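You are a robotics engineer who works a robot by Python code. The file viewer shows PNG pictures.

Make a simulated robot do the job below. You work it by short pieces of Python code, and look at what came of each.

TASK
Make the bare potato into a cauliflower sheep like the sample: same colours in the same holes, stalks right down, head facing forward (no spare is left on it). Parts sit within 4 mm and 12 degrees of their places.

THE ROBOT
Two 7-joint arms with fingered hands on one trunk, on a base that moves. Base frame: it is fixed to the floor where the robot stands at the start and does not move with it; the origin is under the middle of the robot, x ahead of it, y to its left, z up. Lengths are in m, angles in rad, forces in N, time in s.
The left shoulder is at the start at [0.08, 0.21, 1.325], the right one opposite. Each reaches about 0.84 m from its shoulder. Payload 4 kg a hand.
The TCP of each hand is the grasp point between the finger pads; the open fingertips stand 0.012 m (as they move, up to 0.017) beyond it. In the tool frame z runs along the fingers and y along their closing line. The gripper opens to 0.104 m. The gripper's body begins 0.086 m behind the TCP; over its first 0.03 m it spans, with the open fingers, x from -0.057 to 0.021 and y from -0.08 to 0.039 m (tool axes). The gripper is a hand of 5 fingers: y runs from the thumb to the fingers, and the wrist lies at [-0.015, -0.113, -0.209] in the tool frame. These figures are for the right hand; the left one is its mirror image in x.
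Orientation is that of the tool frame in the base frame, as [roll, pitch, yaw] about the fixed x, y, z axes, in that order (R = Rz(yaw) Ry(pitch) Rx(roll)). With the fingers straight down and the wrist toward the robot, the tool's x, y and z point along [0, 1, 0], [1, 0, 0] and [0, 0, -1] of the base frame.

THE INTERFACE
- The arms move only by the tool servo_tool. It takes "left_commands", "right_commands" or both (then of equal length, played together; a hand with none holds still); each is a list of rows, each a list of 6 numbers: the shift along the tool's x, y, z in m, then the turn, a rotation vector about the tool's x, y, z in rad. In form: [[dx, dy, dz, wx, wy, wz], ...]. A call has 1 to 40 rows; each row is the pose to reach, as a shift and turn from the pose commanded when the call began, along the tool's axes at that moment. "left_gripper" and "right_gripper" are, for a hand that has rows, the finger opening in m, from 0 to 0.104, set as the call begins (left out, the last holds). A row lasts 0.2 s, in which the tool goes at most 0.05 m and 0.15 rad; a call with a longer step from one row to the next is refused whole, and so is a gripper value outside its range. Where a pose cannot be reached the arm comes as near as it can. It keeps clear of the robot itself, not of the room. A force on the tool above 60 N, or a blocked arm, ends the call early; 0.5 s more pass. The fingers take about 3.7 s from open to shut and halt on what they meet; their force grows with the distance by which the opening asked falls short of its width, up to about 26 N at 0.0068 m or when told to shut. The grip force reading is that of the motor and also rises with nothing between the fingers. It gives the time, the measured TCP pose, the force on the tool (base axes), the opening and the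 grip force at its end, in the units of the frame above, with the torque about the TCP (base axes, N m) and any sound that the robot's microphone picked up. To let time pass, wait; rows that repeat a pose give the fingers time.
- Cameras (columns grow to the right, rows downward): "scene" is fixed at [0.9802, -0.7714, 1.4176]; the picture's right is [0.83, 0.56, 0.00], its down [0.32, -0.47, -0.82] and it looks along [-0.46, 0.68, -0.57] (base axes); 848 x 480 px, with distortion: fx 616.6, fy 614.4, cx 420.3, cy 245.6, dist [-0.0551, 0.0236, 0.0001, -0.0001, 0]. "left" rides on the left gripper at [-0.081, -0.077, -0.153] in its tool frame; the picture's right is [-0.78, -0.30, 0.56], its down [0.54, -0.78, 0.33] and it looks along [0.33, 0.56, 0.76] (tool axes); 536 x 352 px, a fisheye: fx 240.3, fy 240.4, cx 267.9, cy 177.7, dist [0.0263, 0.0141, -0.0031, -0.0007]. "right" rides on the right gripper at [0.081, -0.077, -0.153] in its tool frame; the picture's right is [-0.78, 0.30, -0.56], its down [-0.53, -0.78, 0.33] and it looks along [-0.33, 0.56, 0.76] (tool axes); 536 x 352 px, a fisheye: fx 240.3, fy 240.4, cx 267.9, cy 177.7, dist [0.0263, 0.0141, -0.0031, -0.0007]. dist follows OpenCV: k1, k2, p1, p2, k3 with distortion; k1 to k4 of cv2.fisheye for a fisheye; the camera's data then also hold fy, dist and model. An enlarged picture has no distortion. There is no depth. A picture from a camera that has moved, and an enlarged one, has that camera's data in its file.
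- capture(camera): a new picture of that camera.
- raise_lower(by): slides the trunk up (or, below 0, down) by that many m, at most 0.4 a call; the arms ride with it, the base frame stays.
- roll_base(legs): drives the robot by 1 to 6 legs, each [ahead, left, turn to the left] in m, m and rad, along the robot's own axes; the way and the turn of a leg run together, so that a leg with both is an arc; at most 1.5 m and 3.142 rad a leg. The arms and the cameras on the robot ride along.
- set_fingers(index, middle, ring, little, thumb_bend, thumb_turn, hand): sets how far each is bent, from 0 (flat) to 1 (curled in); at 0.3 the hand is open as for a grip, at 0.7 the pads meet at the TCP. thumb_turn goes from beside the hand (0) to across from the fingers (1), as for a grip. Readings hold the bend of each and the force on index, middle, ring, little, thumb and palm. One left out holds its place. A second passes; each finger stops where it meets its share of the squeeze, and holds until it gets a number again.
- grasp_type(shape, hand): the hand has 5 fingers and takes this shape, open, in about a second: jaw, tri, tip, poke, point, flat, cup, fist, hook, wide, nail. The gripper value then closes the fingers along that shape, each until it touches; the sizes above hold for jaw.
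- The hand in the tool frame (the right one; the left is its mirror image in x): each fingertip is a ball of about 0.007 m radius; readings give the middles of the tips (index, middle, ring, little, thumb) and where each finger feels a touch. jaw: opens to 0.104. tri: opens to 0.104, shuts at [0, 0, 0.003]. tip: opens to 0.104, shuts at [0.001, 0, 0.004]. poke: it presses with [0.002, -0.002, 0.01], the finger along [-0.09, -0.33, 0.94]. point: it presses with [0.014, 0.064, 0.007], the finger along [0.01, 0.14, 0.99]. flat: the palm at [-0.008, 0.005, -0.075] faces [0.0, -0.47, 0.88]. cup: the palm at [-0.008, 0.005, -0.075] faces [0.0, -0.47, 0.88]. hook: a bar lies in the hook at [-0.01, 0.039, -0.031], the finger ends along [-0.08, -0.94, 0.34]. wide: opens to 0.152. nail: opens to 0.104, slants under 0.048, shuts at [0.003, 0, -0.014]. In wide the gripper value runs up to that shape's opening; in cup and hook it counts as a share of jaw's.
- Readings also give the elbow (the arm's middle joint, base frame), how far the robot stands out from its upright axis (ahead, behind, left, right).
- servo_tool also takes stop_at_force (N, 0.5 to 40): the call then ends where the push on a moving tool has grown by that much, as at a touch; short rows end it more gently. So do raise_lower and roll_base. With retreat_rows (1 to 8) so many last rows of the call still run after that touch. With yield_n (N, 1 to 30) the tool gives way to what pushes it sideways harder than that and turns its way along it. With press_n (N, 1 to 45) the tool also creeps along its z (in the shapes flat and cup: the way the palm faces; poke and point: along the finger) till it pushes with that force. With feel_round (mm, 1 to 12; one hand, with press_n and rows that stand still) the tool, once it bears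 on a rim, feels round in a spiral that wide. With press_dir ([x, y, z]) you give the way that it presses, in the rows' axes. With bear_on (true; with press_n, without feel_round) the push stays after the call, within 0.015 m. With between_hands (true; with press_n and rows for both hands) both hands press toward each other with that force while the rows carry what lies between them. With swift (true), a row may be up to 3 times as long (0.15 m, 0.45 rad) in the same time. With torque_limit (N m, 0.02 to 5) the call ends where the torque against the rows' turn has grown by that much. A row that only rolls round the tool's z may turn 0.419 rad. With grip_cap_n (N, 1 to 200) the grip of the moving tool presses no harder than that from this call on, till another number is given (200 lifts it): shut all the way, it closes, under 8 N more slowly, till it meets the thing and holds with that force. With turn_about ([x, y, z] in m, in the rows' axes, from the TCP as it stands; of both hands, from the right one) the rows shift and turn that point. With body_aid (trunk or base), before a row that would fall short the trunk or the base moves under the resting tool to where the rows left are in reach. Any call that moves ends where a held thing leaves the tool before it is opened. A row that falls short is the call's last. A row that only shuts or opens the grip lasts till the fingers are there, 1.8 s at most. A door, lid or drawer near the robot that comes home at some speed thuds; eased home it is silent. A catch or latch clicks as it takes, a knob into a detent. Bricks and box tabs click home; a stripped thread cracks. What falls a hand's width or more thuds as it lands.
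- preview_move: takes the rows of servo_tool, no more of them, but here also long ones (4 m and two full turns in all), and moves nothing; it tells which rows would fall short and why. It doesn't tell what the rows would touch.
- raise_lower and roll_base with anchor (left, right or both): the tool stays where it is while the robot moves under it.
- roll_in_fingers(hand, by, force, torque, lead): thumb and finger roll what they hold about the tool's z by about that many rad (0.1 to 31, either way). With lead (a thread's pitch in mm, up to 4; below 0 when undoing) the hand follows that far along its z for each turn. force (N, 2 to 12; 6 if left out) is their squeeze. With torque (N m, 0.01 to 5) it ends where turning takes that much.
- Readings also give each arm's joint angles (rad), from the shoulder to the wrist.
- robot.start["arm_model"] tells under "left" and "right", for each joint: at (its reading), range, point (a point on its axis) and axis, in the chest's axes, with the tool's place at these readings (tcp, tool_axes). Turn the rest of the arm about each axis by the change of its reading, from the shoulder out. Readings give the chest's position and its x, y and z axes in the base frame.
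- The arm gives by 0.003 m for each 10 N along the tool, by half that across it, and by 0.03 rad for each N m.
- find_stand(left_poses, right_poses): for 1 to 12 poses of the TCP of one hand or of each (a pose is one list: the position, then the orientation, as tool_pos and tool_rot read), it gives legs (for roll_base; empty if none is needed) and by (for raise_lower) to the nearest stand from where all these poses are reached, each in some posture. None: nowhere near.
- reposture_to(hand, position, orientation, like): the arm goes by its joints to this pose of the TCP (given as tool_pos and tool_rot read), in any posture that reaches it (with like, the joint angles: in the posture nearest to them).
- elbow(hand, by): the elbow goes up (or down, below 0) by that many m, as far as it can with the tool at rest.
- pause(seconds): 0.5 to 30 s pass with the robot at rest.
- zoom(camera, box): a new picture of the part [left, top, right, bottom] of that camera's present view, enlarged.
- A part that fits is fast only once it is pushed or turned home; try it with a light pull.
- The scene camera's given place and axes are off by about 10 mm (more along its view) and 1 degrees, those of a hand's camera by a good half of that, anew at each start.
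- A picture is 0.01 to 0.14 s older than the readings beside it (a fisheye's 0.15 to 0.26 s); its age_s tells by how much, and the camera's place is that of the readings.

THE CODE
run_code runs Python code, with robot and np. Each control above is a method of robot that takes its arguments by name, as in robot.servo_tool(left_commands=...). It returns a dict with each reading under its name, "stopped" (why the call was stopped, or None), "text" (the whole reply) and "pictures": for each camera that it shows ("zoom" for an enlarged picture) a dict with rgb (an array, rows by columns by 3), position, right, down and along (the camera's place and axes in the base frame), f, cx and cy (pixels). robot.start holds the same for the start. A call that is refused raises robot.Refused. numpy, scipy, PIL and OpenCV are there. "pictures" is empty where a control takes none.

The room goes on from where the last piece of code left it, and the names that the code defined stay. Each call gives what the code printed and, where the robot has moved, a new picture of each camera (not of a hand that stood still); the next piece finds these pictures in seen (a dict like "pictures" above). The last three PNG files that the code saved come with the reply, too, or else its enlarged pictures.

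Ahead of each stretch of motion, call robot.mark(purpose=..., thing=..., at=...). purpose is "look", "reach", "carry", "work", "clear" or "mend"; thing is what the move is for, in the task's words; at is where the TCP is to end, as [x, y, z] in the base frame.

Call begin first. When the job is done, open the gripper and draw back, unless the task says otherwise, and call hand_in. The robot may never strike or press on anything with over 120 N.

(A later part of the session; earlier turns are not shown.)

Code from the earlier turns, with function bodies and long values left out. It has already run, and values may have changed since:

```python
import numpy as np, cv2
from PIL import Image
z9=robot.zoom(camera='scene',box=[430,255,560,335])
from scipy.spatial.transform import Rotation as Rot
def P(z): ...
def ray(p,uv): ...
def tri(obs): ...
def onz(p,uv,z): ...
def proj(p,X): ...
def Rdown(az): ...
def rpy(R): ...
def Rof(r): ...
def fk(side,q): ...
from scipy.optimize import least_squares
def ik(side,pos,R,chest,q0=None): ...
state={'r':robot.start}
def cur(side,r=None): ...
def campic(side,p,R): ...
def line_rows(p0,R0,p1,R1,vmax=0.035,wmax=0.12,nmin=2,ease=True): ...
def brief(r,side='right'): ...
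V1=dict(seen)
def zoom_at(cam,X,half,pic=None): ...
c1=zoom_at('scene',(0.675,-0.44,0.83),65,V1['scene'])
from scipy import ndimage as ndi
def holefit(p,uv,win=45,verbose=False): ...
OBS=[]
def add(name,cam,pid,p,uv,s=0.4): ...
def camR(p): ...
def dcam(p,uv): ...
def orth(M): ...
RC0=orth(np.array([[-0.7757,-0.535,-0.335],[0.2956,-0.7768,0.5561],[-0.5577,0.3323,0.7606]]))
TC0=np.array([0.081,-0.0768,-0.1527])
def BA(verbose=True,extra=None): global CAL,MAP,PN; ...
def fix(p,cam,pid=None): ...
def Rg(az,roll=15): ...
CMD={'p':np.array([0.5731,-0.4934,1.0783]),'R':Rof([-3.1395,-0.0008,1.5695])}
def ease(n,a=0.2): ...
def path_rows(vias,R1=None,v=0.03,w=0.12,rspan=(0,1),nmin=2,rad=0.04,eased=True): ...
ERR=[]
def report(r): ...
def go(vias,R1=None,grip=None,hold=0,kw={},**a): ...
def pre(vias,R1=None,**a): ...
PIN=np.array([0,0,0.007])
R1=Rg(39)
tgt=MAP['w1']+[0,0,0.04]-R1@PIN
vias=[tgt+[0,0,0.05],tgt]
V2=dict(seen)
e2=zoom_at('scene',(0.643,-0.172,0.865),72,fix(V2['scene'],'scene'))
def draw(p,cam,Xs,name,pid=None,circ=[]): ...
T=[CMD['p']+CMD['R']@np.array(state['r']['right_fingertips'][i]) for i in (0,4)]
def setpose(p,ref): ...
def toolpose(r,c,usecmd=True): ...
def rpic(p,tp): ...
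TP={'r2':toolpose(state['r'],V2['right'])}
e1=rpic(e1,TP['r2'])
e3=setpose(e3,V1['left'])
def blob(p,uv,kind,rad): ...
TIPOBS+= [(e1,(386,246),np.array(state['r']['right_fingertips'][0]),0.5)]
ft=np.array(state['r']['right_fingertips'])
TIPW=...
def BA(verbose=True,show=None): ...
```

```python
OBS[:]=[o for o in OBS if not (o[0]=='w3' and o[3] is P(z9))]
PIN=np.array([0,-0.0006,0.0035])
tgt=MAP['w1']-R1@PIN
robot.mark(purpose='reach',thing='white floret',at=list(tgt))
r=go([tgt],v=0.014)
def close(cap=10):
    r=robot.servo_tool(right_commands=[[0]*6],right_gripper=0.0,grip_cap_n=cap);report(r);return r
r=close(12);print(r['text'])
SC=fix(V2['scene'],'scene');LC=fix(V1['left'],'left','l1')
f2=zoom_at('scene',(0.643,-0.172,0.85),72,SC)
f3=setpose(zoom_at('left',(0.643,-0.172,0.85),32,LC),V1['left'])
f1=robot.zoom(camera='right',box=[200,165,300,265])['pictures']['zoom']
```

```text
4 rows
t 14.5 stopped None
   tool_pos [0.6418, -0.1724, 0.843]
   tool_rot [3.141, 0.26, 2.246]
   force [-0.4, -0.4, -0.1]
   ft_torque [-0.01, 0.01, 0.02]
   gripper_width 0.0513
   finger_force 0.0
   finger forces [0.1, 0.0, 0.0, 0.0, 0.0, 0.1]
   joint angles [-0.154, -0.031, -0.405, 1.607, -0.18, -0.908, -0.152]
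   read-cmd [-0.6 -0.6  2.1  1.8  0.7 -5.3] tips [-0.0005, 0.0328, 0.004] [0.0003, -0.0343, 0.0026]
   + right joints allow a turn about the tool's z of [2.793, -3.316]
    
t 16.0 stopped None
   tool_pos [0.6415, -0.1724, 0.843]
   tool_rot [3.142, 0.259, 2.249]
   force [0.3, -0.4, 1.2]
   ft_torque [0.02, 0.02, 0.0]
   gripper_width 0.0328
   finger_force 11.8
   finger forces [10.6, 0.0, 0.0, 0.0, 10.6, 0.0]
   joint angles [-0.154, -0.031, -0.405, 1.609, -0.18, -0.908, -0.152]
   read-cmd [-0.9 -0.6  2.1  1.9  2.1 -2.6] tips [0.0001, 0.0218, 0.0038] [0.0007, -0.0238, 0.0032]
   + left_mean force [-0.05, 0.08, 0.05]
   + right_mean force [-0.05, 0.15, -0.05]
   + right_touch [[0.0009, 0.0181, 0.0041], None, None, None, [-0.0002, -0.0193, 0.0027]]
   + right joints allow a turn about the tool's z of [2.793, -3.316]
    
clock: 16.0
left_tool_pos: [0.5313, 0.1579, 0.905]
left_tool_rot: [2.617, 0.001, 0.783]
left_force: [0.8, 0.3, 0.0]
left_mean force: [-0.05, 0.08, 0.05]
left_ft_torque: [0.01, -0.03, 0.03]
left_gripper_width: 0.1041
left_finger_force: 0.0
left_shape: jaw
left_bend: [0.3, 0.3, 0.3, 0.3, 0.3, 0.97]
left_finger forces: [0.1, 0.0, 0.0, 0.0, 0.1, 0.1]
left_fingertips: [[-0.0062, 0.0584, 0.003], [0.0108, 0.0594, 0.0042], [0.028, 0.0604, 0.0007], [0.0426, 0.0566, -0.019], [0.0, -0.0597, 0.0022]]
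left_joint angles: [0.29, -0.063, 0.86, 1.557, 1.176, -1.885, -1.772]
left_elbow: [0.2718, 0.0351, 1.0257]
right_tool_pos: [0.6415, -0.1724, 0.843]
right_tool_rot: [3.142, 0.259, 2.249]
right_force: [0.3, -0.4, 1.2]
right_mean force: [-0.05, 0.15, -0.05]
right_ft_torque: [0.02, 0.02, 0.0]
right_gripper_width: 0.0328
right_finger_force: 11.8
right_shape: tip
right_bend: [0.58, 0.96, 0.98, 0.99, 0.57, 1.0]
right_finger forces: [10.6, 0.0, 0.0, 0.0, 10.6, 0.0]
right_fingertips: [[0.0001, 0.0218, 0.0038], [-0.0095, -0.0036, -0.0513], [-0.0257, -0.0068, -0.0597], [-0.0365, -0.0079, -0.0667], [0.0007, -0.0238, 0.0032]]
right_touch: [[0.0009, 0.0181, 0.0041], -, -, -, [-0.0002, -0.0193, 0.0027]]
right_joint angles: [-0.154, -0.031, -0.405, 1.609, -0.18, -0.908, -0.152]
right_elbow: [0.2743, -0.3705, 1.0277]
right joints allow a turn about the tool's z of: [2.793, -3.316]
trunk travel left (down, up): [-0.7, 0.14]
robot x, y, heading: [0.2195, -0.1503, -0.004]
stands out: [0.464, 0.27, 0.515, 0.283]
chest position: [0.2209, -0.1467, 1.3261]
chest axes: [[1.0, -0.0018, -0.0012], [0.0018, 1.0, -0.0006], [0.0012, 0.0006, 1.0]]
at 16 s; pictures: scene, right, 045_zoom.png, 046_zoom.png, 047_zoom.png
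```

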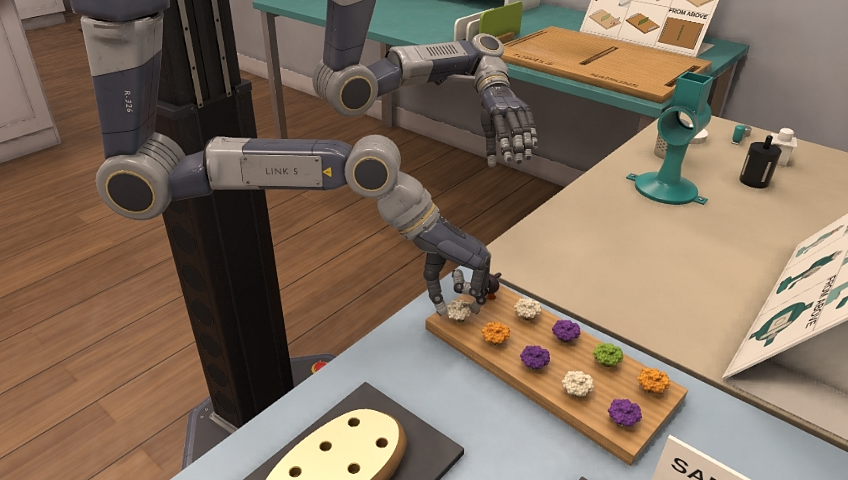

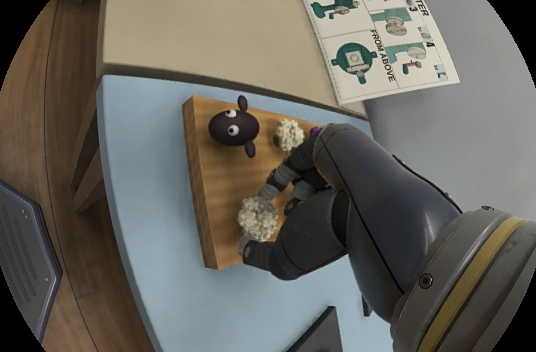

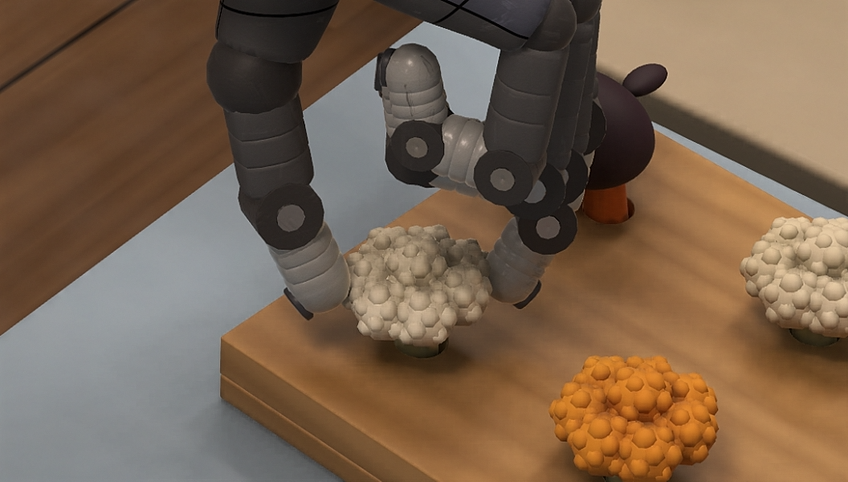

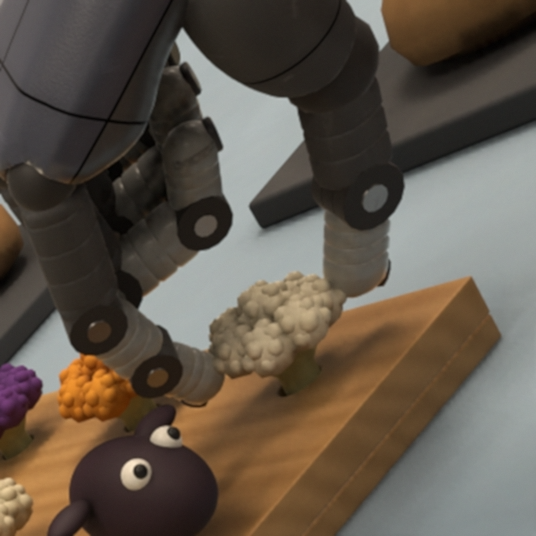

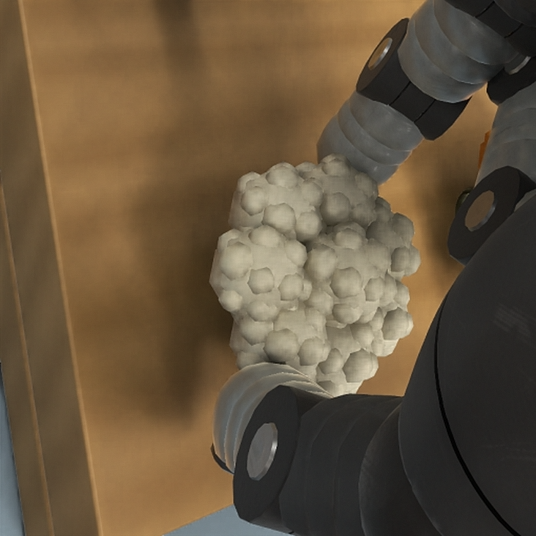

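```python
TP['r3']=toolpose(state['r'],f1)
robot.mark(purpose='carry',thing='white floret',at=list(MAP['h2']+[0,0,0.02]))
r=go([CMD['p']+[0,0,0.05]],v=0.013)
X=CMD['p']+[0,0,-0.012]
g2=zoom_at('scene',X,72,SC)
g3=setpose(zoom_at('left',X,24,LC),V1['left'])
g1=robot.zoom(camera='right',box=[200,165,300,265])['pictures']['zoom']
```

```text
cam-cmd [-2.7  0.3  1.3  2.8  4.7 -3.1]
6 rows
t 17.7 stopped None
   tool_pos [0.6409, -0.1716, 0.8905]
   tool_rot [3.142, 0.259, 2.249]
   force [-0.3, -1.2, 0.1]
   ft_torque [0.03, -0.01, 0.0]
   gripper_width 0.033
   finger_force 11.9
   finger forces [10.5, 0.0, 0.0, 0.0, 10.6, 0.0]
   joint angles [-0.162, -0.002, -0.41, 1.751, -0.159, -1.075, -0.169]
   read-cmd [-1.5  0.2 -0.4  1.9  2.1 -2.6] tips [0.0001, 0.0218, 0.0038] [0.0007, -0.0238, 0.0032]
   + right_touch [[0.0003, 0.018, 0.0043], None, None, None, [0.0007, -0.0193, 0.0035]]
   + right joints allow a turn about the tool's z of [3.142, -3.491]
at 18 s; pictures: scene, right, 050_zoom.png, 051_zoom.png, 052_zoom.png
```

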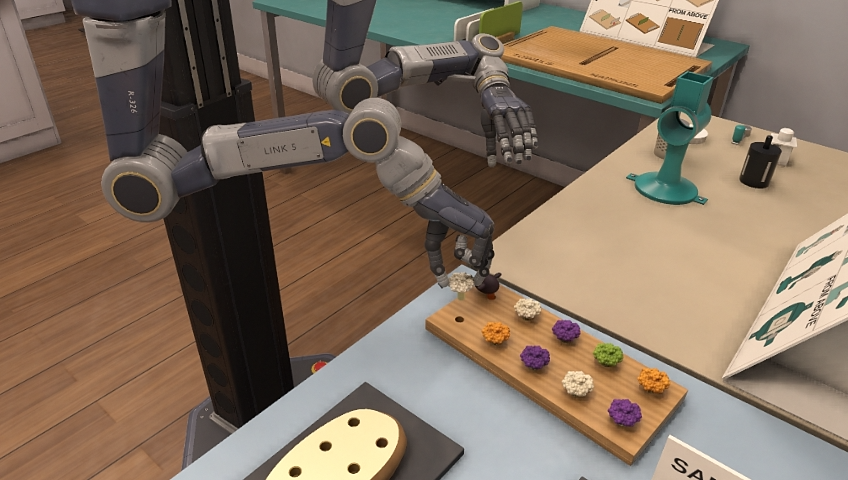

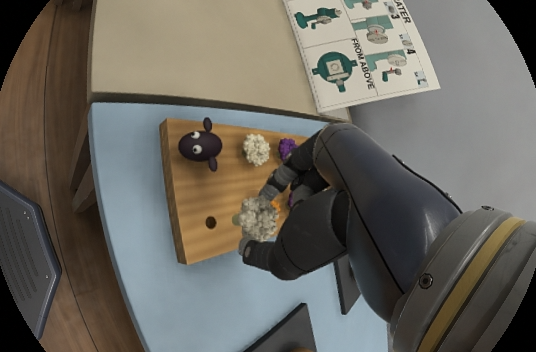

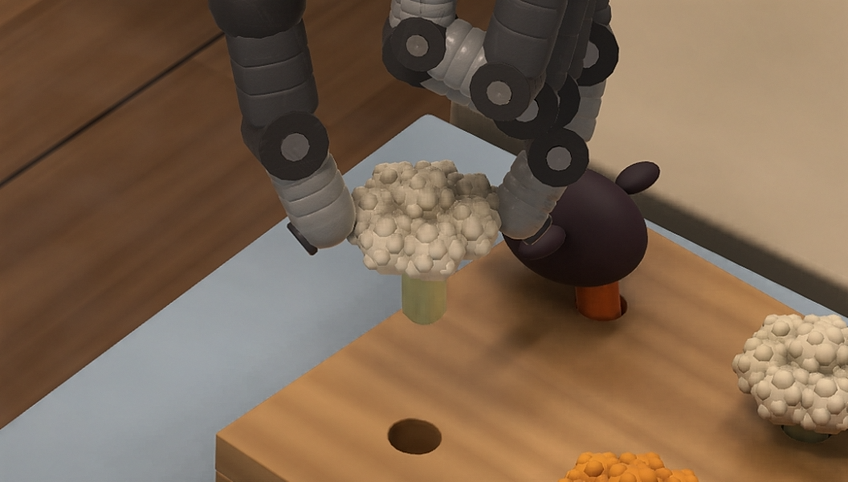

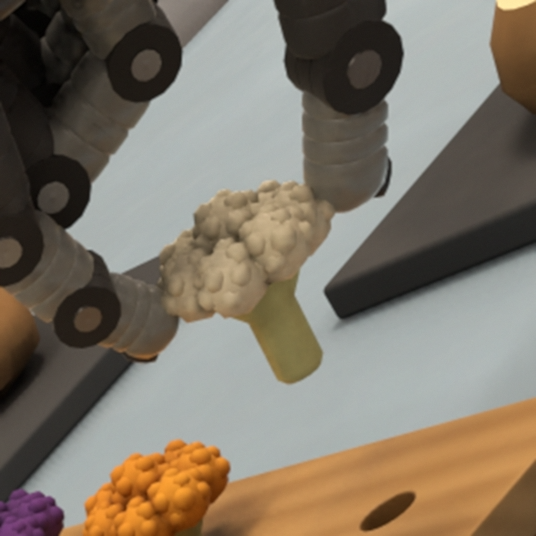

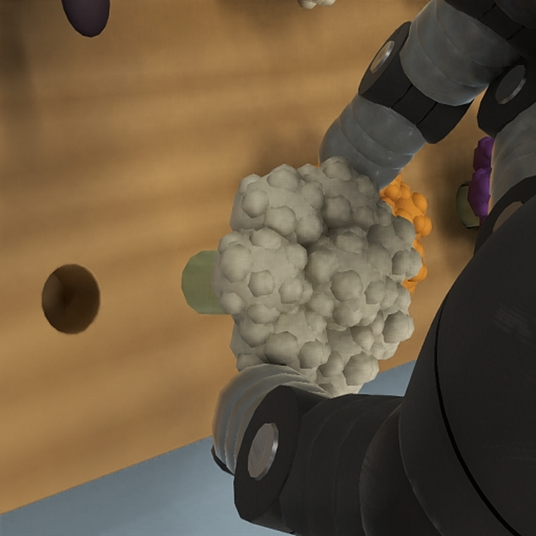

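```python
TP['r4']=toolpose(state['r'],g1);g1=rpic(g1,TP['r4'])
g4=rpic(robot.zoom(camera='right',box=[145,105,315,275]),TP['r4'])
for n,a,b,c,s in (('t_w1',(71,298.5),(414.5,436.5),(388,511),0.2),('tip1',(206,283),(424.5,310),(301,366),0.4),('c1',(317,280),(425,219),(245,250),0.6)):
    add(n,'right','r4',g1,a,s);add(n,'scene','s',g2,b,s);add(n,'left','l1',g3,c,s*1.5)
draw(g4,'right',[MAP[k] for k in ('w3','head','A','D')],'a.png')
BA(show=['t_w1','tip1','c1','w1','h2'])
def truetool(pid):
    p,R=TP[pid];n=PN[pid];Rp=Rot.from_rotvec(n[3:]).as_matrix();return p+R@TC0+n[:3]-Rp@R@TC0,Rp@R
p,R=truetool('r4');print('tip in tool',R.T@(MAP['tip1']-p),'centre',R.T@(MAP['c1']-p),'axis',MAP['c1']-MAP['tip1'],'true-cmd',p-CMD['p'])
q=fix(g1,'right','r4');print('stalk dia',63/q['f']*((MAP['tip1']-q['position'])@q['along']),'tray hole',69/q['f']*((MAP['t_w1']-q['position'])@q['along']))
q=fix(c1,'scene');print('potato hole outer, inner',np.array([86,72])/q['f']*((MAP['h4']-q['position'])@q['along']))
```

```text
cam-cmd [-2.1 -0.1  0.6  1.   2.2 -2.3]
right [ 5.8006  3.0199  3.5321 -4.9005  1.5403  3.4646] sd [0.6 0.6 0.9 2.4 2.5 2.2]
left [ 4.6553  1.1786 -6.8688  3.494  14.0112 -1.6827] sd [1.2 1.1 1.6 2.3 2.5 2.2]
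scene [-10.5214  -2.5977  24.292    1.9085  11.1193  -7.9077] sd [2.6 2.6 2.3 3.  3.  2.3]
l0 [-0.4 -0.3  0.  -1.1 -0.1 -0.4]
l1 [0.2 0.  0.1 0.4 0.1 0.3]
r0 [ 0.6  0.1 -0.2  0.6 -0.5 -0.2]
r1 [ 0.  -0.4  0.5 -0.7 -0.4 -0. ]
r2 [-0.1  0.1 -0.2 -0.   0.2  0.2]
r4 [-0.3  0.4 -0.2  0.3  0.5  0.2]
c1 [ 0.6417 -0.1731  0.8867] [0.8 0.8 0.8] [('r4', 0.2), ('s', 0.5), ('l1', 0.6)]
h2 [ 0.6923 -0.4236  0.8479] [0.8 0.8 0.8] [('s', 0.1), ('r0', 0.1), ('l0', 0.1), ('r1', 0.0), ('l1', 0.3)]
t_w1 [ 0.643  -0.1728  0.8199] [0.7 0.7 0.8] [('r4', 0.0), ('s', 0.0), ('l1', 0.0)]
tip1 [ 0.643  -0.1723  0.8593] [0.7 0.7 0.8] [('r4', 0.1), ('s', 0.2), ('l1', 0.3)]
w1 [ 0.6426 -0.1731  0.8375] [0.7 0.7 0.8] [('s', 0.4), ('r0', 0.4), ('l0', 0.6), ('r1', 0.5), ('l1', 0.5), ('r2', 0.2), ('s', 0.2)]
tips [1.0, 0.2, 0.3, 1.1, 0.4] [0.7 0.5 1.1 0.6]
tip in tool [0.006  0.0011 0.0308] centre [-0.0009 -0.0005  0.0042] axis [-0.0013 -0.0008  0.0274] true-cmd [-0.0015  0.0005 -0.0002]
stalk dia 0.010641140054938452 tray hole 0.013112672283418347
potato hole outer, inner [0.0141 0.0118]
at 18 s; pictures: a.png
```

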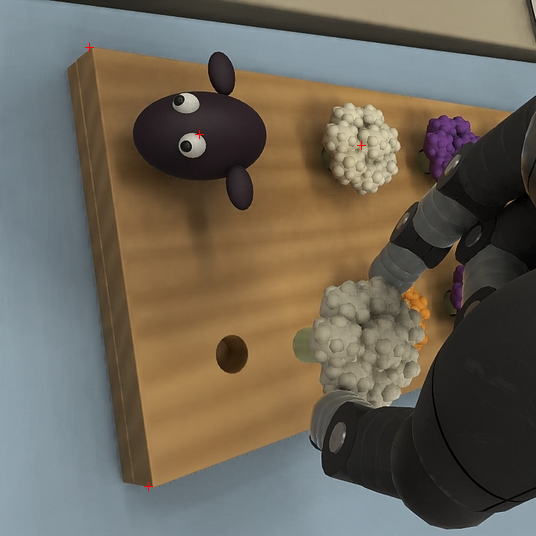

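```python
add('w3','right','r4',g4,blob(g4,(362,147),'w',50),0.4);add('head','right','r4',g4,(199.5,135.5),0.4);add('A','right','r4',g4,(150,487),0.5);add('D','right','r4',g4,(90,47),0.5)
def imgdir(q,X,a):
    d=proj(q,X+0.01*np.array(a))-proj(q,X);return np.degrees(np.arctan2(d[1],d[0]))
ax=MAP['c1']-MAP['tip1'];ax/=np.linalg.norm(ax)
for q in (fix(g1,'right','r4'),fix(g2,'scene'),fix(g3,'left','l1')): print(imgdir(q,MAP['tip1'],[0,0,1]),imgdir(q,MAP['tip1'],ax))
print('left measured',np.degrees(np.arctan2(-58,-27.5)))
def upright(R,axt,k=1.0):
    a=R@axt;w=np.cross(a,[0,0,1]);s=np.linalg.norm(w)
    return Rot.from_rotvec(w/s*np.arcsin(s)*k).as_matrix()@R
p,R=truetool('r4');tipT=R.T@(MAP['tip1']-p);axT=R.T@ax
R2=upright(CMD['R'],axT,0.8)
tgt=MAP['h2']+[0,0,0.017]-R2@tipT
vias=[CMD['p']+[0.005,-0.03,0.03],tgt+[0,0.0,0.03],tgt]
if pre(vias,R2):
    r=go(vias,R2,v=0.035)
    X=MAP['h2']+[0,0,0.02]
    h2_=zoom_at('scene',X,72,SC)
    h3_=setpose(zoom_at('left',X,22,LC),V1['left'])
    h1_=robot.zoom(camera='right',box=[185,165,285,265])['pictures']['zoom']
```

```text
w [362 147] [362.4 146.7] [73. 93.]
-5.810707534633601 -1.7542463197405598
-86.26926081823557 -90.55333911865931
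-120.63804879993789 -116.85923199236002
left measured -115.36740446246961
14 every row is in reach
right fingertips at the last pose, as now bent (base frame): [[0.707, -0.408, 0.892], [0.687, -0.416, 0.956], [0.693, -0.428, 0.966], [0.7, -0.436, 0.974], [0.672, -0.437, 0.895]]
12 rows
t 20.4 stopped None
   tool_pos [0.689, -0.422, 0.8957]
   tool_rot [-3.092, 0.251, 2.268]
   force [0.0, -0.3, 0.1]
   ft_torque [0.0, -0.01, -0.02]
   gripper_width 0.033
   finger_force 12.0
   finger forces [10.6, 0.1, 0.0, 0.0, 10.5, 0.0]
   joint angles [0.29, 0.113, 0.047, 1.674, 0.4, -1.285, -1.127]
   read-cmd [-2.3 -0.1 -0.5  1.6  3.2  3.9] tips [0.0001, 0.0218, 0.0038] [0.0007, -0.0238, 0.0032]
   + right_touch [[-0.0004, 0.0172, 0.0044], None, None, None, [-0.0002, -0.019, 0.0029]]
   + right joints allow a turn about the tool's z of [4.014, -2.967]
at 20 s; pictures: scene, right, 057_zoom.png, 058_zoom.png, 059_zoom.png
```

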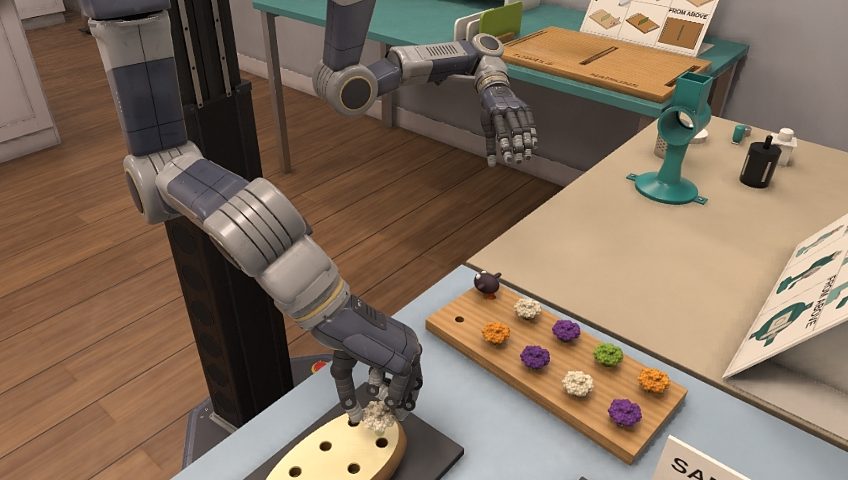

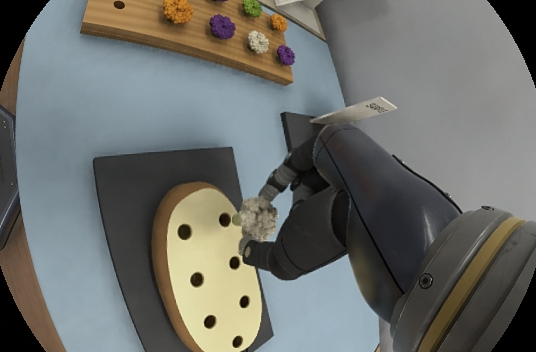

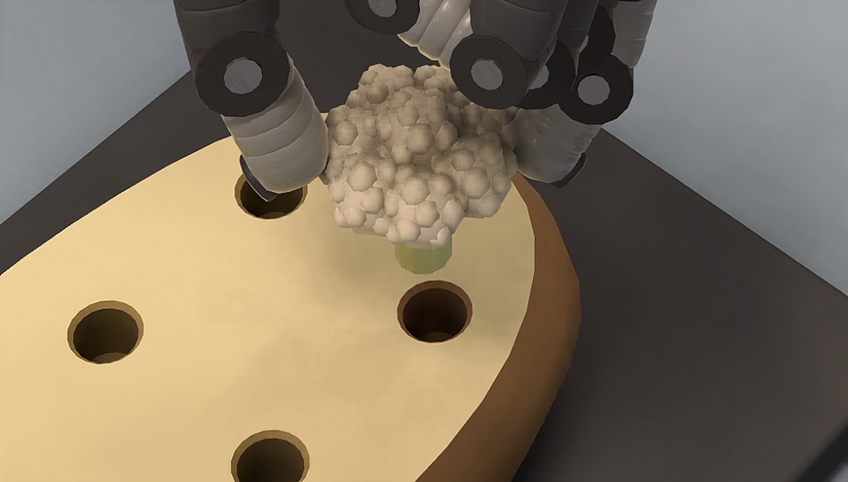

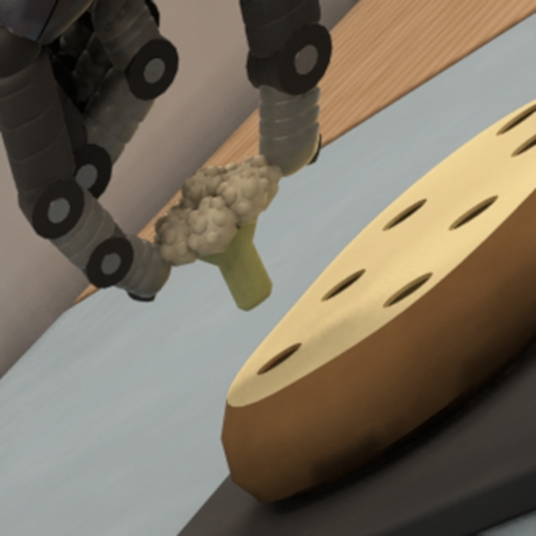

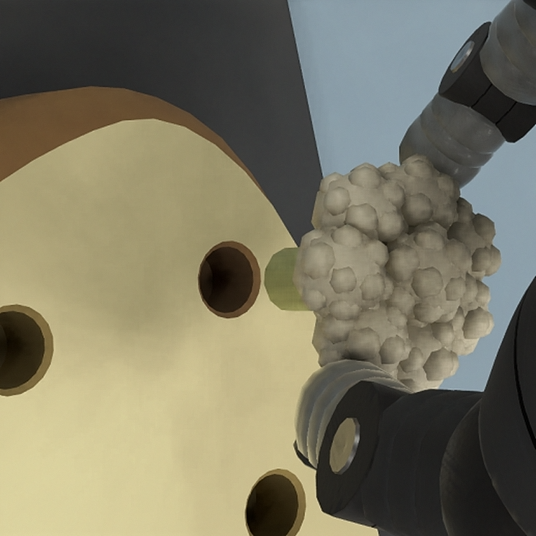

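```python
TP['r5']=toolpose(state['r'],h1_);h1_=rpic(h1_,TP['r5'])
h4_=rpic(robot.zoom(camera='right',box=[150,200,290,352]),TP['r5'])
q=fix(h4_,'right')
for k in ('h1','h3','h4','h5','h6','h7'): add(k,'right','r5',h4_,holefit(h4_,proj(q,MAP[k]),36,True),0.15)
add('h2','right','r5',h1_,(229,279.5),0.15)
for k,uv in dict(h2=(279.5,358.5),h1=(408,290),h4=(343.5,284.5),h3=(473.5,213),h6=(405,214.5)).items(): add(k,'left','l1',h3_,uv,0.3)
BA(show=['h1','h2','h3','h4','h5','h6','h7','head','w2','w3','o1','p1','p3'])
def anchor(q,uv,X):
    o,d=ray(q,uv);q=dict(q);q['position']=X-d*((X-o)@d);return q
H=MAP['h2']
qs=[anchor(fix(h1_,'right','r5'),(229,279.5),H),anchor(fix(h2_,'scene'),(435,311.5),H),anchor(fix(h3_,'left','l1'),(279.5,358.5),H)]
X,e=tri(list(zip(qs,[(289.5,279),(423.5,252),(256,299)])));print('tip-hole',(X-H)*1000,np.array(e)*1000)
C,e=tri(list(zip(qs,[(398,277),(421,157),(217,210)])));print('axis',(C-X)*1000,np.array(e)*1000)
print(imgdir(qs[2],X,[0,0,1]),np.degrees(np.arctan2(-41,-20)))
tipW=X
```

```text
cam-cmd [-1.4 -1.  -0.8  3.3  6.1  1.2]
[209.  90.] [206.24  90.39] [43.0744 48.6531]
[237. 233.] [234.07 231.05] [39.663  52.9213]
[348. 174.] [344.58 173.79] [30.8795 42.5013]
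[265. 376.] [262.08 372.27] [36.5077 57.764 ]
[373. 297.] [368.73 294.56] [28.9567 45.6136]
[346. 447.] [341.91 442.88] [30.5301 54.5905]
right [ 5.9169  2.6081  2.8532 -6.3496  1.2317  3.2621] sd [0.6 0.6 0.8 2.3 2.3 2. ]
left [ 4.627   1.4547 -6.6582  3.551  14.4752 -1.2937] sd [1.2 1.1 1.5 2.2 2.3 2.1]
scene [-9.9291 -0.5654 23.5191  3.9748 10.2328 -8.0152] sd [2.4 2.4 2.  2.8 2.8 2.2]
l0 [-0.3 -0.4 -0.1 -0.9 -0.2  0. ]
l1 [ 0.1  0.1  0.2  0.5  0.  -0.2]
r0 [ 0.5  0.1 -0.4  0.9 -0.5 -0.3]
r1 [ 0.3 -0.6  0.2 -1.1 -0.3  0.2]
r2 [-0.2  0.2 -0.6  0.2  0.5  0.3]
r4 [-0.1  0.3 -0.6  0.3  0.6 -0.1]
r5 [-0.2  0.1  1.6 -0.3 -0.6  0.1]
h1 [ 0.6496 -0.419   0.8471] [0.7 0.6 0.7] [('s', 0.1), ('r0', 0.0), ('l0', 0.0), ('r1', 0.0), ('l1', 0.8), ('r5', 0.0), ('l1', 0.3)]
h2 [ 0.6924 -0.4238  0.847 ] [0.7 0.6 0.8] [('s', 0.1), ('r0', 0.0), ('l0', 0.1), ('r1', 0.0), ('l1', 0.4), ('r5', 0.1), ('l1', 0.3)]
h3 [ 0.6449 -0.4618  0.847 ] [0.7 0.7 0.8] [('s', 0.1), ('l0', 0.1), ('r1', 0.0), ('l1', 0.8), ('r5', 0.1), ('l1', 0.3)]
h4 [ 0.6877 -0.4666  0.847 ] [0.8 0.7 0.8] [('s', 0.1), ('l0', 0.0), ('r1', 0.0), ('l1', 0.8), ('r5', 0.1), ('l1', 0.2)]
h5 [ 0.6402 -0.5046  0.847 ] [0.8 0.7 0.8] [('s', 0.1), ('l0', 0.1), ('r1', 0.0), ('l1', 0.5), ('r5', 0.1)]
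h6 [ 0.6829 -0.5093  0.847 ] [0.8 0.8 0.8] [('r1', 0.0), ('l1', 0.3), ('r5', 0.0), ('l1', 0.4)]
h7 [ 0.6574 -0.5437  0.847 ] [0.9 0.8 0.8] [('r1', 0.0), ('l1', 0.8), ('r5', 0.0)]
head [ 0.6442 -0.0997  0.8385] [0.7 0.7 0.8] [('s', 0.9), ('r0', 1.0), ('l0', 0.6), ('l1', 0.5), ('s', 0.7), ('r2', 0.5), ('r4', 0.3)]
o1 [ 0.7066 -0.1854  0.8371] [0.8 0.8 0.8] [('s', 0.2), ('r0', 0.4), ('l0', 0.8), ('r1', 0.7), ('l1', 0.4)]
p1 [ 0.7706 -0.1974  0.837 ] [0.9 0.8 0.8] [('s', 0.3), ('r0', 0.3), ('l0', 0.3), ('r1', 0.6), ('l1', 0.3)]
p3 [ 0.784  -0.1269  0.8371] [0.9 0.9 0.9] [('s', 0.2), ('r0', 0.1), ('l0', 0.6), ('r1', 0.6)]
w2 [ 0.8347 -0.2095  0.8369] [1.  0.9 0.8] [('s', 0.4), ('r0', 0.4), ('l0', 0.3), ('r1', 0.3)]
w3 [ 0.7201 -0.1146  0.8372] [0.8 0.7 0.8] [('s', 0.7), ('r0', 0.6), ('l0', 0.2), ('r1', 0.4), ('l1', 0.3), ('r2', 0.1), ('r4', 0.1)]
tips [1.2, 0.1, 0.3, 1.3, 0.5] [0.6 0.6 1.  0.5]
tip-hole [-0.8137 -0.9899 18.6137] [0.8529 0.8075 0.6029]
axis [-0.0469 -0.661  27.692 ] [1.3064 1.2934 1.5785]
-115.92320146394448 -116.00334584451144
at 20 s; pictures: 061_zoom.png
```

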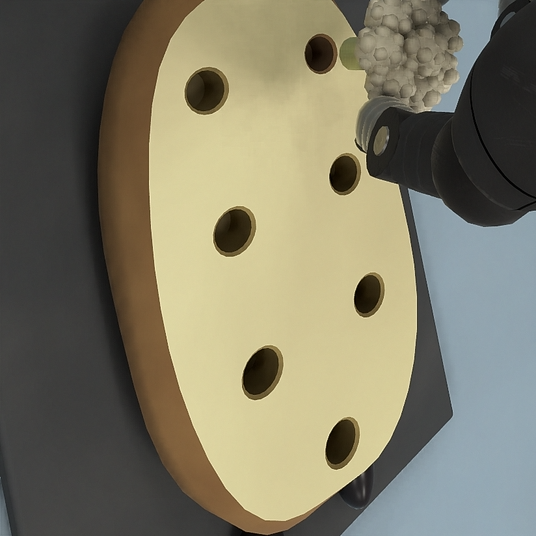

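```python
def circ3(C,a,r,n=48):
    a=np.array(a,float);a/=np.linalg.norm(a);u=np.cross(a,[1,0,0]);u/=np.linalg.norm(u);v=np.cross(a,u);t=np.linspace(0,2*np.pi,n)
    return C+r*(np.outer(np.cos(t),u)+np.outer(np.sin(t),v))
def pj(q,X):
    c=(np.atleast_2d(X)-q['position'])@camR(q);return np.column_stack([q['cx']+q['f']*c[:,0]/c[:,2],q['cy']+q['f']*c[:,1]/c[:,2]])
def panel(qs,X,a,H=None,name='a.png',mm=22,size=420):
    out=[]
    for q in qs:
        c=pj(q,X)[0];z=(X-q['position'])@q['along'];h=q['f']*mm*1e-3/z;s=size/(2*h)
        M=np.array([[s,0,size/2-s*c[0]],[0,s,size/2-s*c[1]]]);im=cv2.warpAffine(q['rgb'],M,(size,size),flags=cv2.INTER_CUBIC)
        def pl(Pt,col,cl=True): cv2.polylines(im,[np.round((pj(q,Pt)@M[:,:2].T+M[:,2])*16).astype(np.int32)],cl,col,1,cv2.LINE_AA,4)
        a=np.array(a,float);pts_=np.vstack([circ3(X,a,0.0047),circ3(X+a*0.001,a,0.0054),circ3(X+a*0.013,a,0.0054)])
        hull=cv2.convexHull(pj(q,pts_).astype(np.float32),returnPoints=False).ravel();pl(pts_[hull],(255,0,0))
        pl(circ3(X+a*0.0265,a,0.018),(0,255,255))
        if H is not None: pl(circ3(H,[0,0,1],0.007),(0,0,255));pl(np.array([H,H+[0,0,0.03]]),(0,0,255),False)
        out.append(im)
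    Image.fromarray(np.hstack(out)).save(name)
panel(qs,tipW,[0,0,1],H)
for pair in ((0,1),(0,2),(1,2)):
    uv=[(289.5,279),(423.5,252),(256,299)]
    X,e=tri([(qs[i],uv[i]) for i in pair]);print(pair,(X-H)*1000,np.array(e)*1000)
p,R=truetool('r5');print('by hand',(p+R@tipT-H)*1000)
```

```text
(0, 1) [-0.743  -0.8169 17.7989] [0.6618 0.6618]
(0, 2) [-1.5049  0.1117 19.4575] [0.0084 0.0084]
(1, 2) [-0.3852 -2.1528 18.9984] [0.0653 0.0653]
by hand [-1.5742  0.0025 19.1589]
at 20 s; pictures: a.png
```

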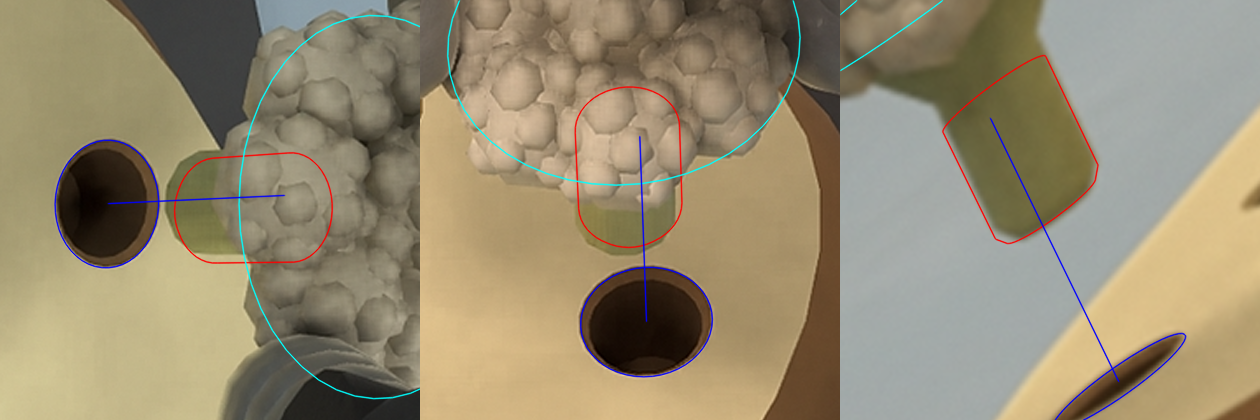

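```python
X=MAP['h2']+[0,0,0.02]
i2=zoom_at('scene',X,72,SC)
i3=setpose(zoom_at('left',X,22,LC),V1['left'])
i1=robot.zoom(camera='right',box=[185,165,285,265])['pictures']['zoom'];print(i1['position'])
i1=rpic(i1,TP['r5'])
for a,b in ((i1,h1_),(i2,h2_),(i3,h3_)): print([(a[k],b[k]) for k in ('f','cx','cy')])
qs2=[]
for q,i in zip(qs,(i1,i2,i3)):
    q=dict(q)
    for k in ('f','cx','cy','rgb'): q[k]=i[k]
    qs2.append(q)
panel(qs2,H+[-0.0016,0,0.0185],[0,0,1],H,'a.png',mm=18)
panel(qs,H+[-0.0016,0,0.0185],[0,0,1],H,'b.png',mm=18)
```

```text
[ 0.5621 -0.3772  1.0272]
[(1196.0, 1196.0), (446.8, 446.8), (65.2, 65.2)]
[(3546.4, 3589.9), (657.7, 660.6), (-836.4, -846.6)]
[(1822.6, 1822.6), (-553.7, -553.7), (1458.9, 1458.9)]
at 20 s; pictures: a.png, b.png
```

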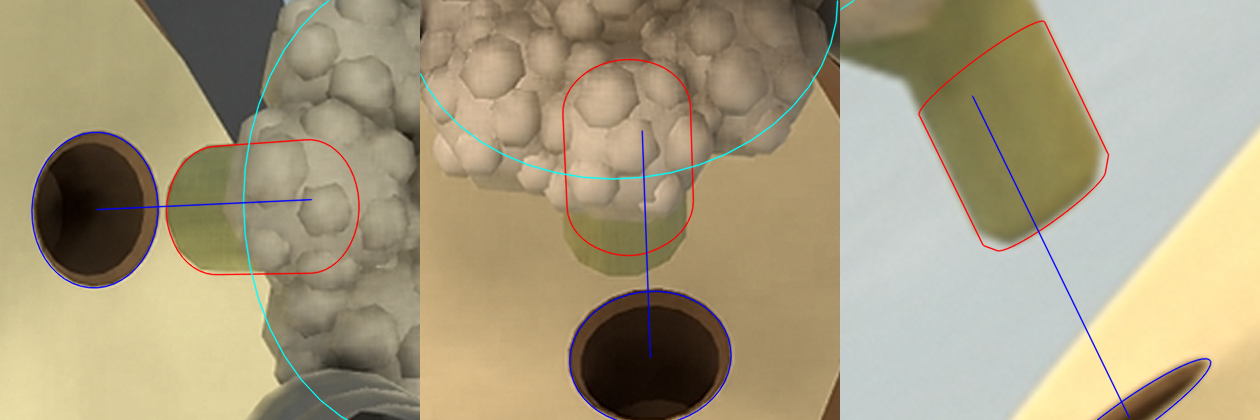

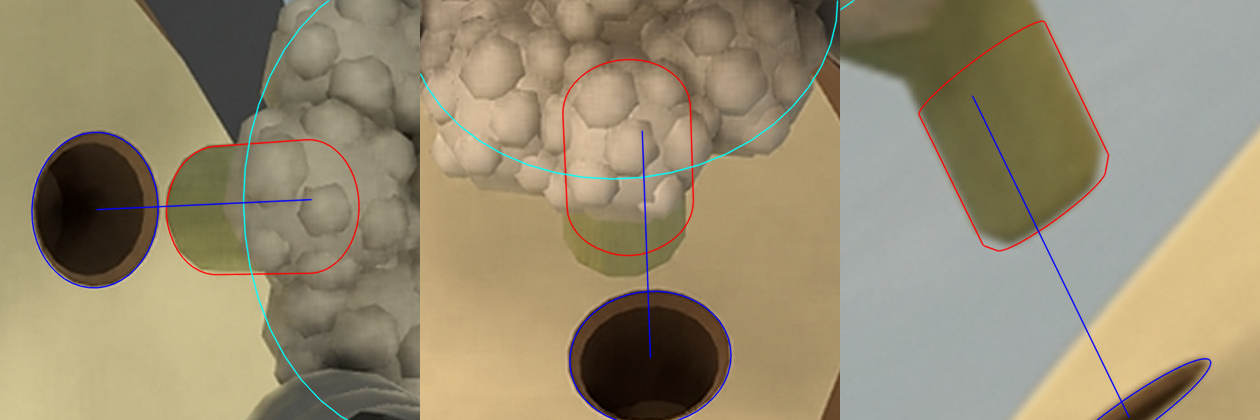

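```python
r=robot.pause(seconds=0.5);report(r)
i2=zoom_at('scene',X,72,SC)
i3=setpose(zoom_at('left',X,22,LC),V1['left'])
i1=robot.zoom(camera='right',box=[185,165,285,265])['pictures']['zoom'];print(i1['position'])
TP['r5']=toolpose(r,i1)
i1=rpic(i1,TP['r5']);i4=rpic(robot.zoom(camera='right',box=[150,200,290,352]),TP['r5'])
OBS[:]=[o for o in OBS if o[2]!='r5']
q=fix(i4,'right')
for k in ('h1','h3','h4','h5','h6','h7'): add(k,'right','r5',i4,holefit(i4,proj(q,MAP[k]),36,True),0.15)
OBS[:]=[o for o in OBS if not (o[0] in('tip1','c1') and o[2]=='s')]
TIPW[:]=[t[:6]+(1.2 if t[0]=='scene' else t[6],) for t in TIPW]
BA(show=['h1','h2','h7','head','w1','tip1'])
qs=[fix(i1,'right','r5'),fix(i2,'scene'),anchor(fix(i3,'left','l1'),(279.5,358.5),MAP['h2'])]
H=MAP['h2']
panel(qs,H+[-0.0016,-0.0005,0.017],[0,0,1],H,'a.png',mm=22)
```

```text
t 20.9 stopped None
   tool_pos [0.6906, -0.4201, 0.8964]
   tool_rot [-3.091, 0.252, 2.266]
   force [-0.2, -1.0, -0.4]
   ft_torque [0.04, 0.0, -0.03]
   gripper_width 0.033
   finger_force 11.9
   finger forces [10.6, 0.1, 0.1, 0.0, 10.5, 0.1]
   joint angles [0.288, 0.113, 0.045, 1.676, 0.398, -1.283, -1.124]
   read-cmd [-0.7  1.8  0.2  0.2  3.3  1.6] tips [0.0001, 0.0218, 0.0038] [0.0007, -0.0238, 0.0032]
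   + left_mean force [0.03, 0.2, 0.06]
   + right_mean force [0.21, 0.32, 0.01]
   + right_touch [[0.0002, 0.018, 0.0039], None, None, None, [0.0002, -0.0189, 0.0033]]
    
[ 0.5624 -0.3753  1.0279]
cam-cmd [-0.8  0.5  0.4 -0.5  4.   1.8]
[206.  95.] [209.64  90.23] [43.3108 49.0066]
[234. 236.] [237.64 232.01] [39.7775 53.3654]
[346. 178.] [348.33 174.21] [30.8866 42.8146]
[262. 379.] [265.78 374.29] [36.6068 58.2853]
[370. 299.] [372.56 295.75] [28.9498 45.9614]
[343. 449.] [345.81 445.19] [30.5778 54.9882]
right [ 5.6174  3.1787  2.9156 -4.3195  1.7781  3.0104] sd [0.6 0.6 0.9 2.2 2.3 2. ]
left [ 4.6916  1.5595 -7.2566  3.6454 13.4625 -2.1872] sd [1.2 1.1 1.6 2.2 2.4 2.1]
scene [-9.2356 -2.6778 23.8897  2.1787  9.4717 -8.669 ] sd [2.5 2.4 2.1 2.8 2.9 2.3]
l0 [-0.4 -0.3 -0.1 -1.  -0.2  0.2]
l1 [ 0.1 -0.   0.2  0.6 -0.1 -0.2]
r0 [ 0.7  0.1 -0.3  0.6 -0.4 -0.2]
r1 [ 0.3 -0.3  0.6 -0.9 -0.4  0.1]
r2 [ 0.   0.4 -0.1  0.1  0.2  0.4]
r4 [-0.   0.4 -0.2  0.6  0.1 -0. ]
r5 [-0.7 -0.4  0.  -0.1  0.5 -0. ]
h1 [ 0.6497 -0.4186  0.8479] [0.8 0.6 0.8] [('s', 0.1), ('r0', 0.0), ('l0', 0.0), ('r1', 0.1), ('l1', 0.8), ('l1', 0.3), ('r5', 0.0)]
h2 [ 0.6925 -0.4233  0.8479] [0.8 0.7 0.8] [('s', 0.1), ('r0', 0.1), ('l0', 0.1), ('r1', 0.0), ('l1', 0.4), ('l1', 0.3)]
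h7 [ 0.6575 -0.5431  0.8479] [0.9 0.9 0.8] [('r1', 0.1), ('l1', 0.8), ('r5', 0.0)]
head [ 0.6441 -0.0996  0.8391] [0.8 0.7 0.8] [('s', 0.9), ('r0', 1.0), ('l0', 0.5), ('l1', 0.4), ('s', 0.7), ('r2', 0.5), ('r4', 0.3)]
tip1 [ 0.6432 -0.1725  0.8591] [1.  0.8 1. ] [('r4', 0.1), ('l1', 0.2)]
w1 [ 0.6424 -0.1728  0.8377] [0.7 0.7 0.8] [('s', 0.5), ('r0', 0.4), ('l0', 0.7), ('r1', 0.5), ('l1', 0.6), ('r2', 0.2), ('s', 0.2)]
tips [0.9, 0.3, 0.3, 1.5, 0.3] [1.  0.7 0.8 0.2]
at 21 s; pictures: scene, a.png
```

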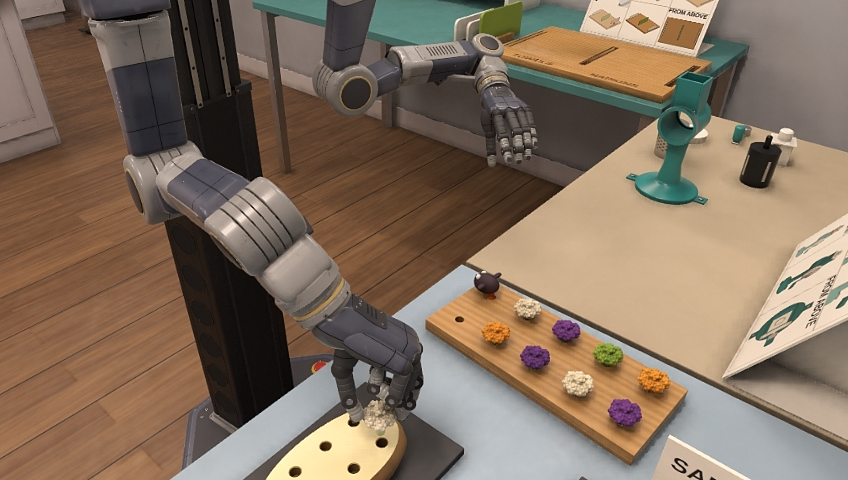

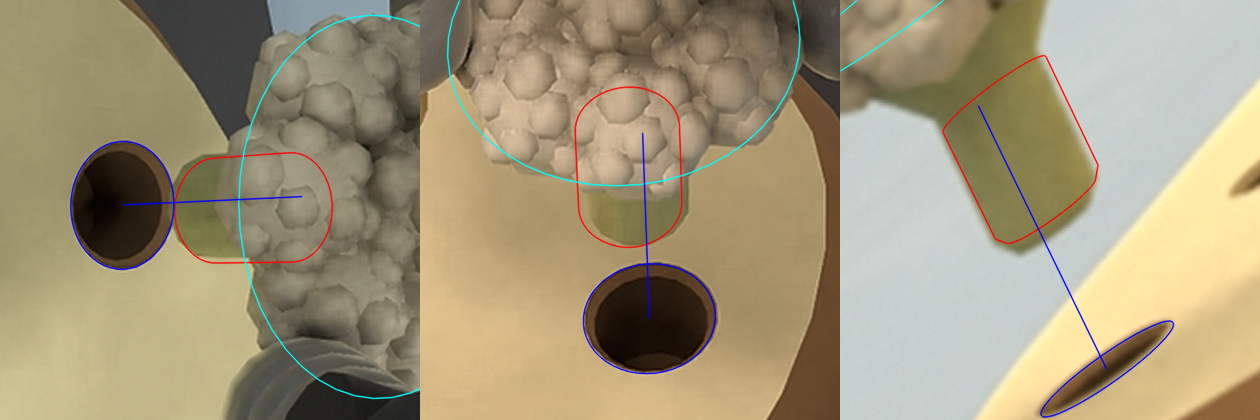

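```python
def wrows(ds): return [list(map(float,np.r_[CMD['R'].T@np.array(d),0,0,0])) for d in ds]
z_hover=CMD['p'][2]
ds=[(0.0008,0,-z) for z in (0.005,0.010,0.014,0.017,0.020,0.023,0.026,0.029)]
robot.mark(purpose='carry',thing='white floret',at=list(CMD['p']+ds[-1]))
r=robot.servo_tool(right_commands=wrows(ds),stop_at_force=4);CMD['p']=CMD['p']+ds[-1];report(r)
print(robot.preview_move(right_commands=[[0]*6])['text'])
X=MAP['h2']+[0,0,0.01]
j2=zoom_at('scene',X,72,SC)
j3=setpose(zoom_at('left',X,22,LC),V1['left'])
j1=robot.zoom(camera='right',box=[185,165,285,265])['pictures']['zoom']
```

```text
t 23.0 stopped None
   tool_pos [0.6917, -0.4216, 0.8682]
   tool_rot [-3.093, 0.252, 2.265]
   force [0.4, 0.0, -0.4]
   ft_torque [-0.02, -0.01, 0.04]
   gripper_width 0.033
   finger_force 12.4
   finger forces [11.0, 0.1, 0.0, 0.1, 10.3, 0.1]
   joint angles [0.288, 0.091, 0.047, 1.599, 0.414, -1.194, -1.166]
   read-cmd [-0.4  0.3  1.   1.5  1.9  1.1] tips [0.0001, 0.0218, 0.0038] [0.0007, -0.0238, 0.0032]
   + right_touch [[0.0, 0.0186, 0.0039], None, None, None, [-0.0002, -0.0189, 0.0016]]
   + right joints allow a turn about the tool's z of [3.665, -2.793]
    
every row is in reach
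right fingertips at the last pose, as now bent (base frame): [[0.708, -0.408, 0.863], [0.687, -0.416, 0.927], [0.694, -0.428, 0.937], [0.701, -0.436, 0.945], [0.672, -0.437, 0.866]]
at 23 s; pictures: scene, right, 073_zoom.png, 074_zoom.png, 075_zoom.png
```

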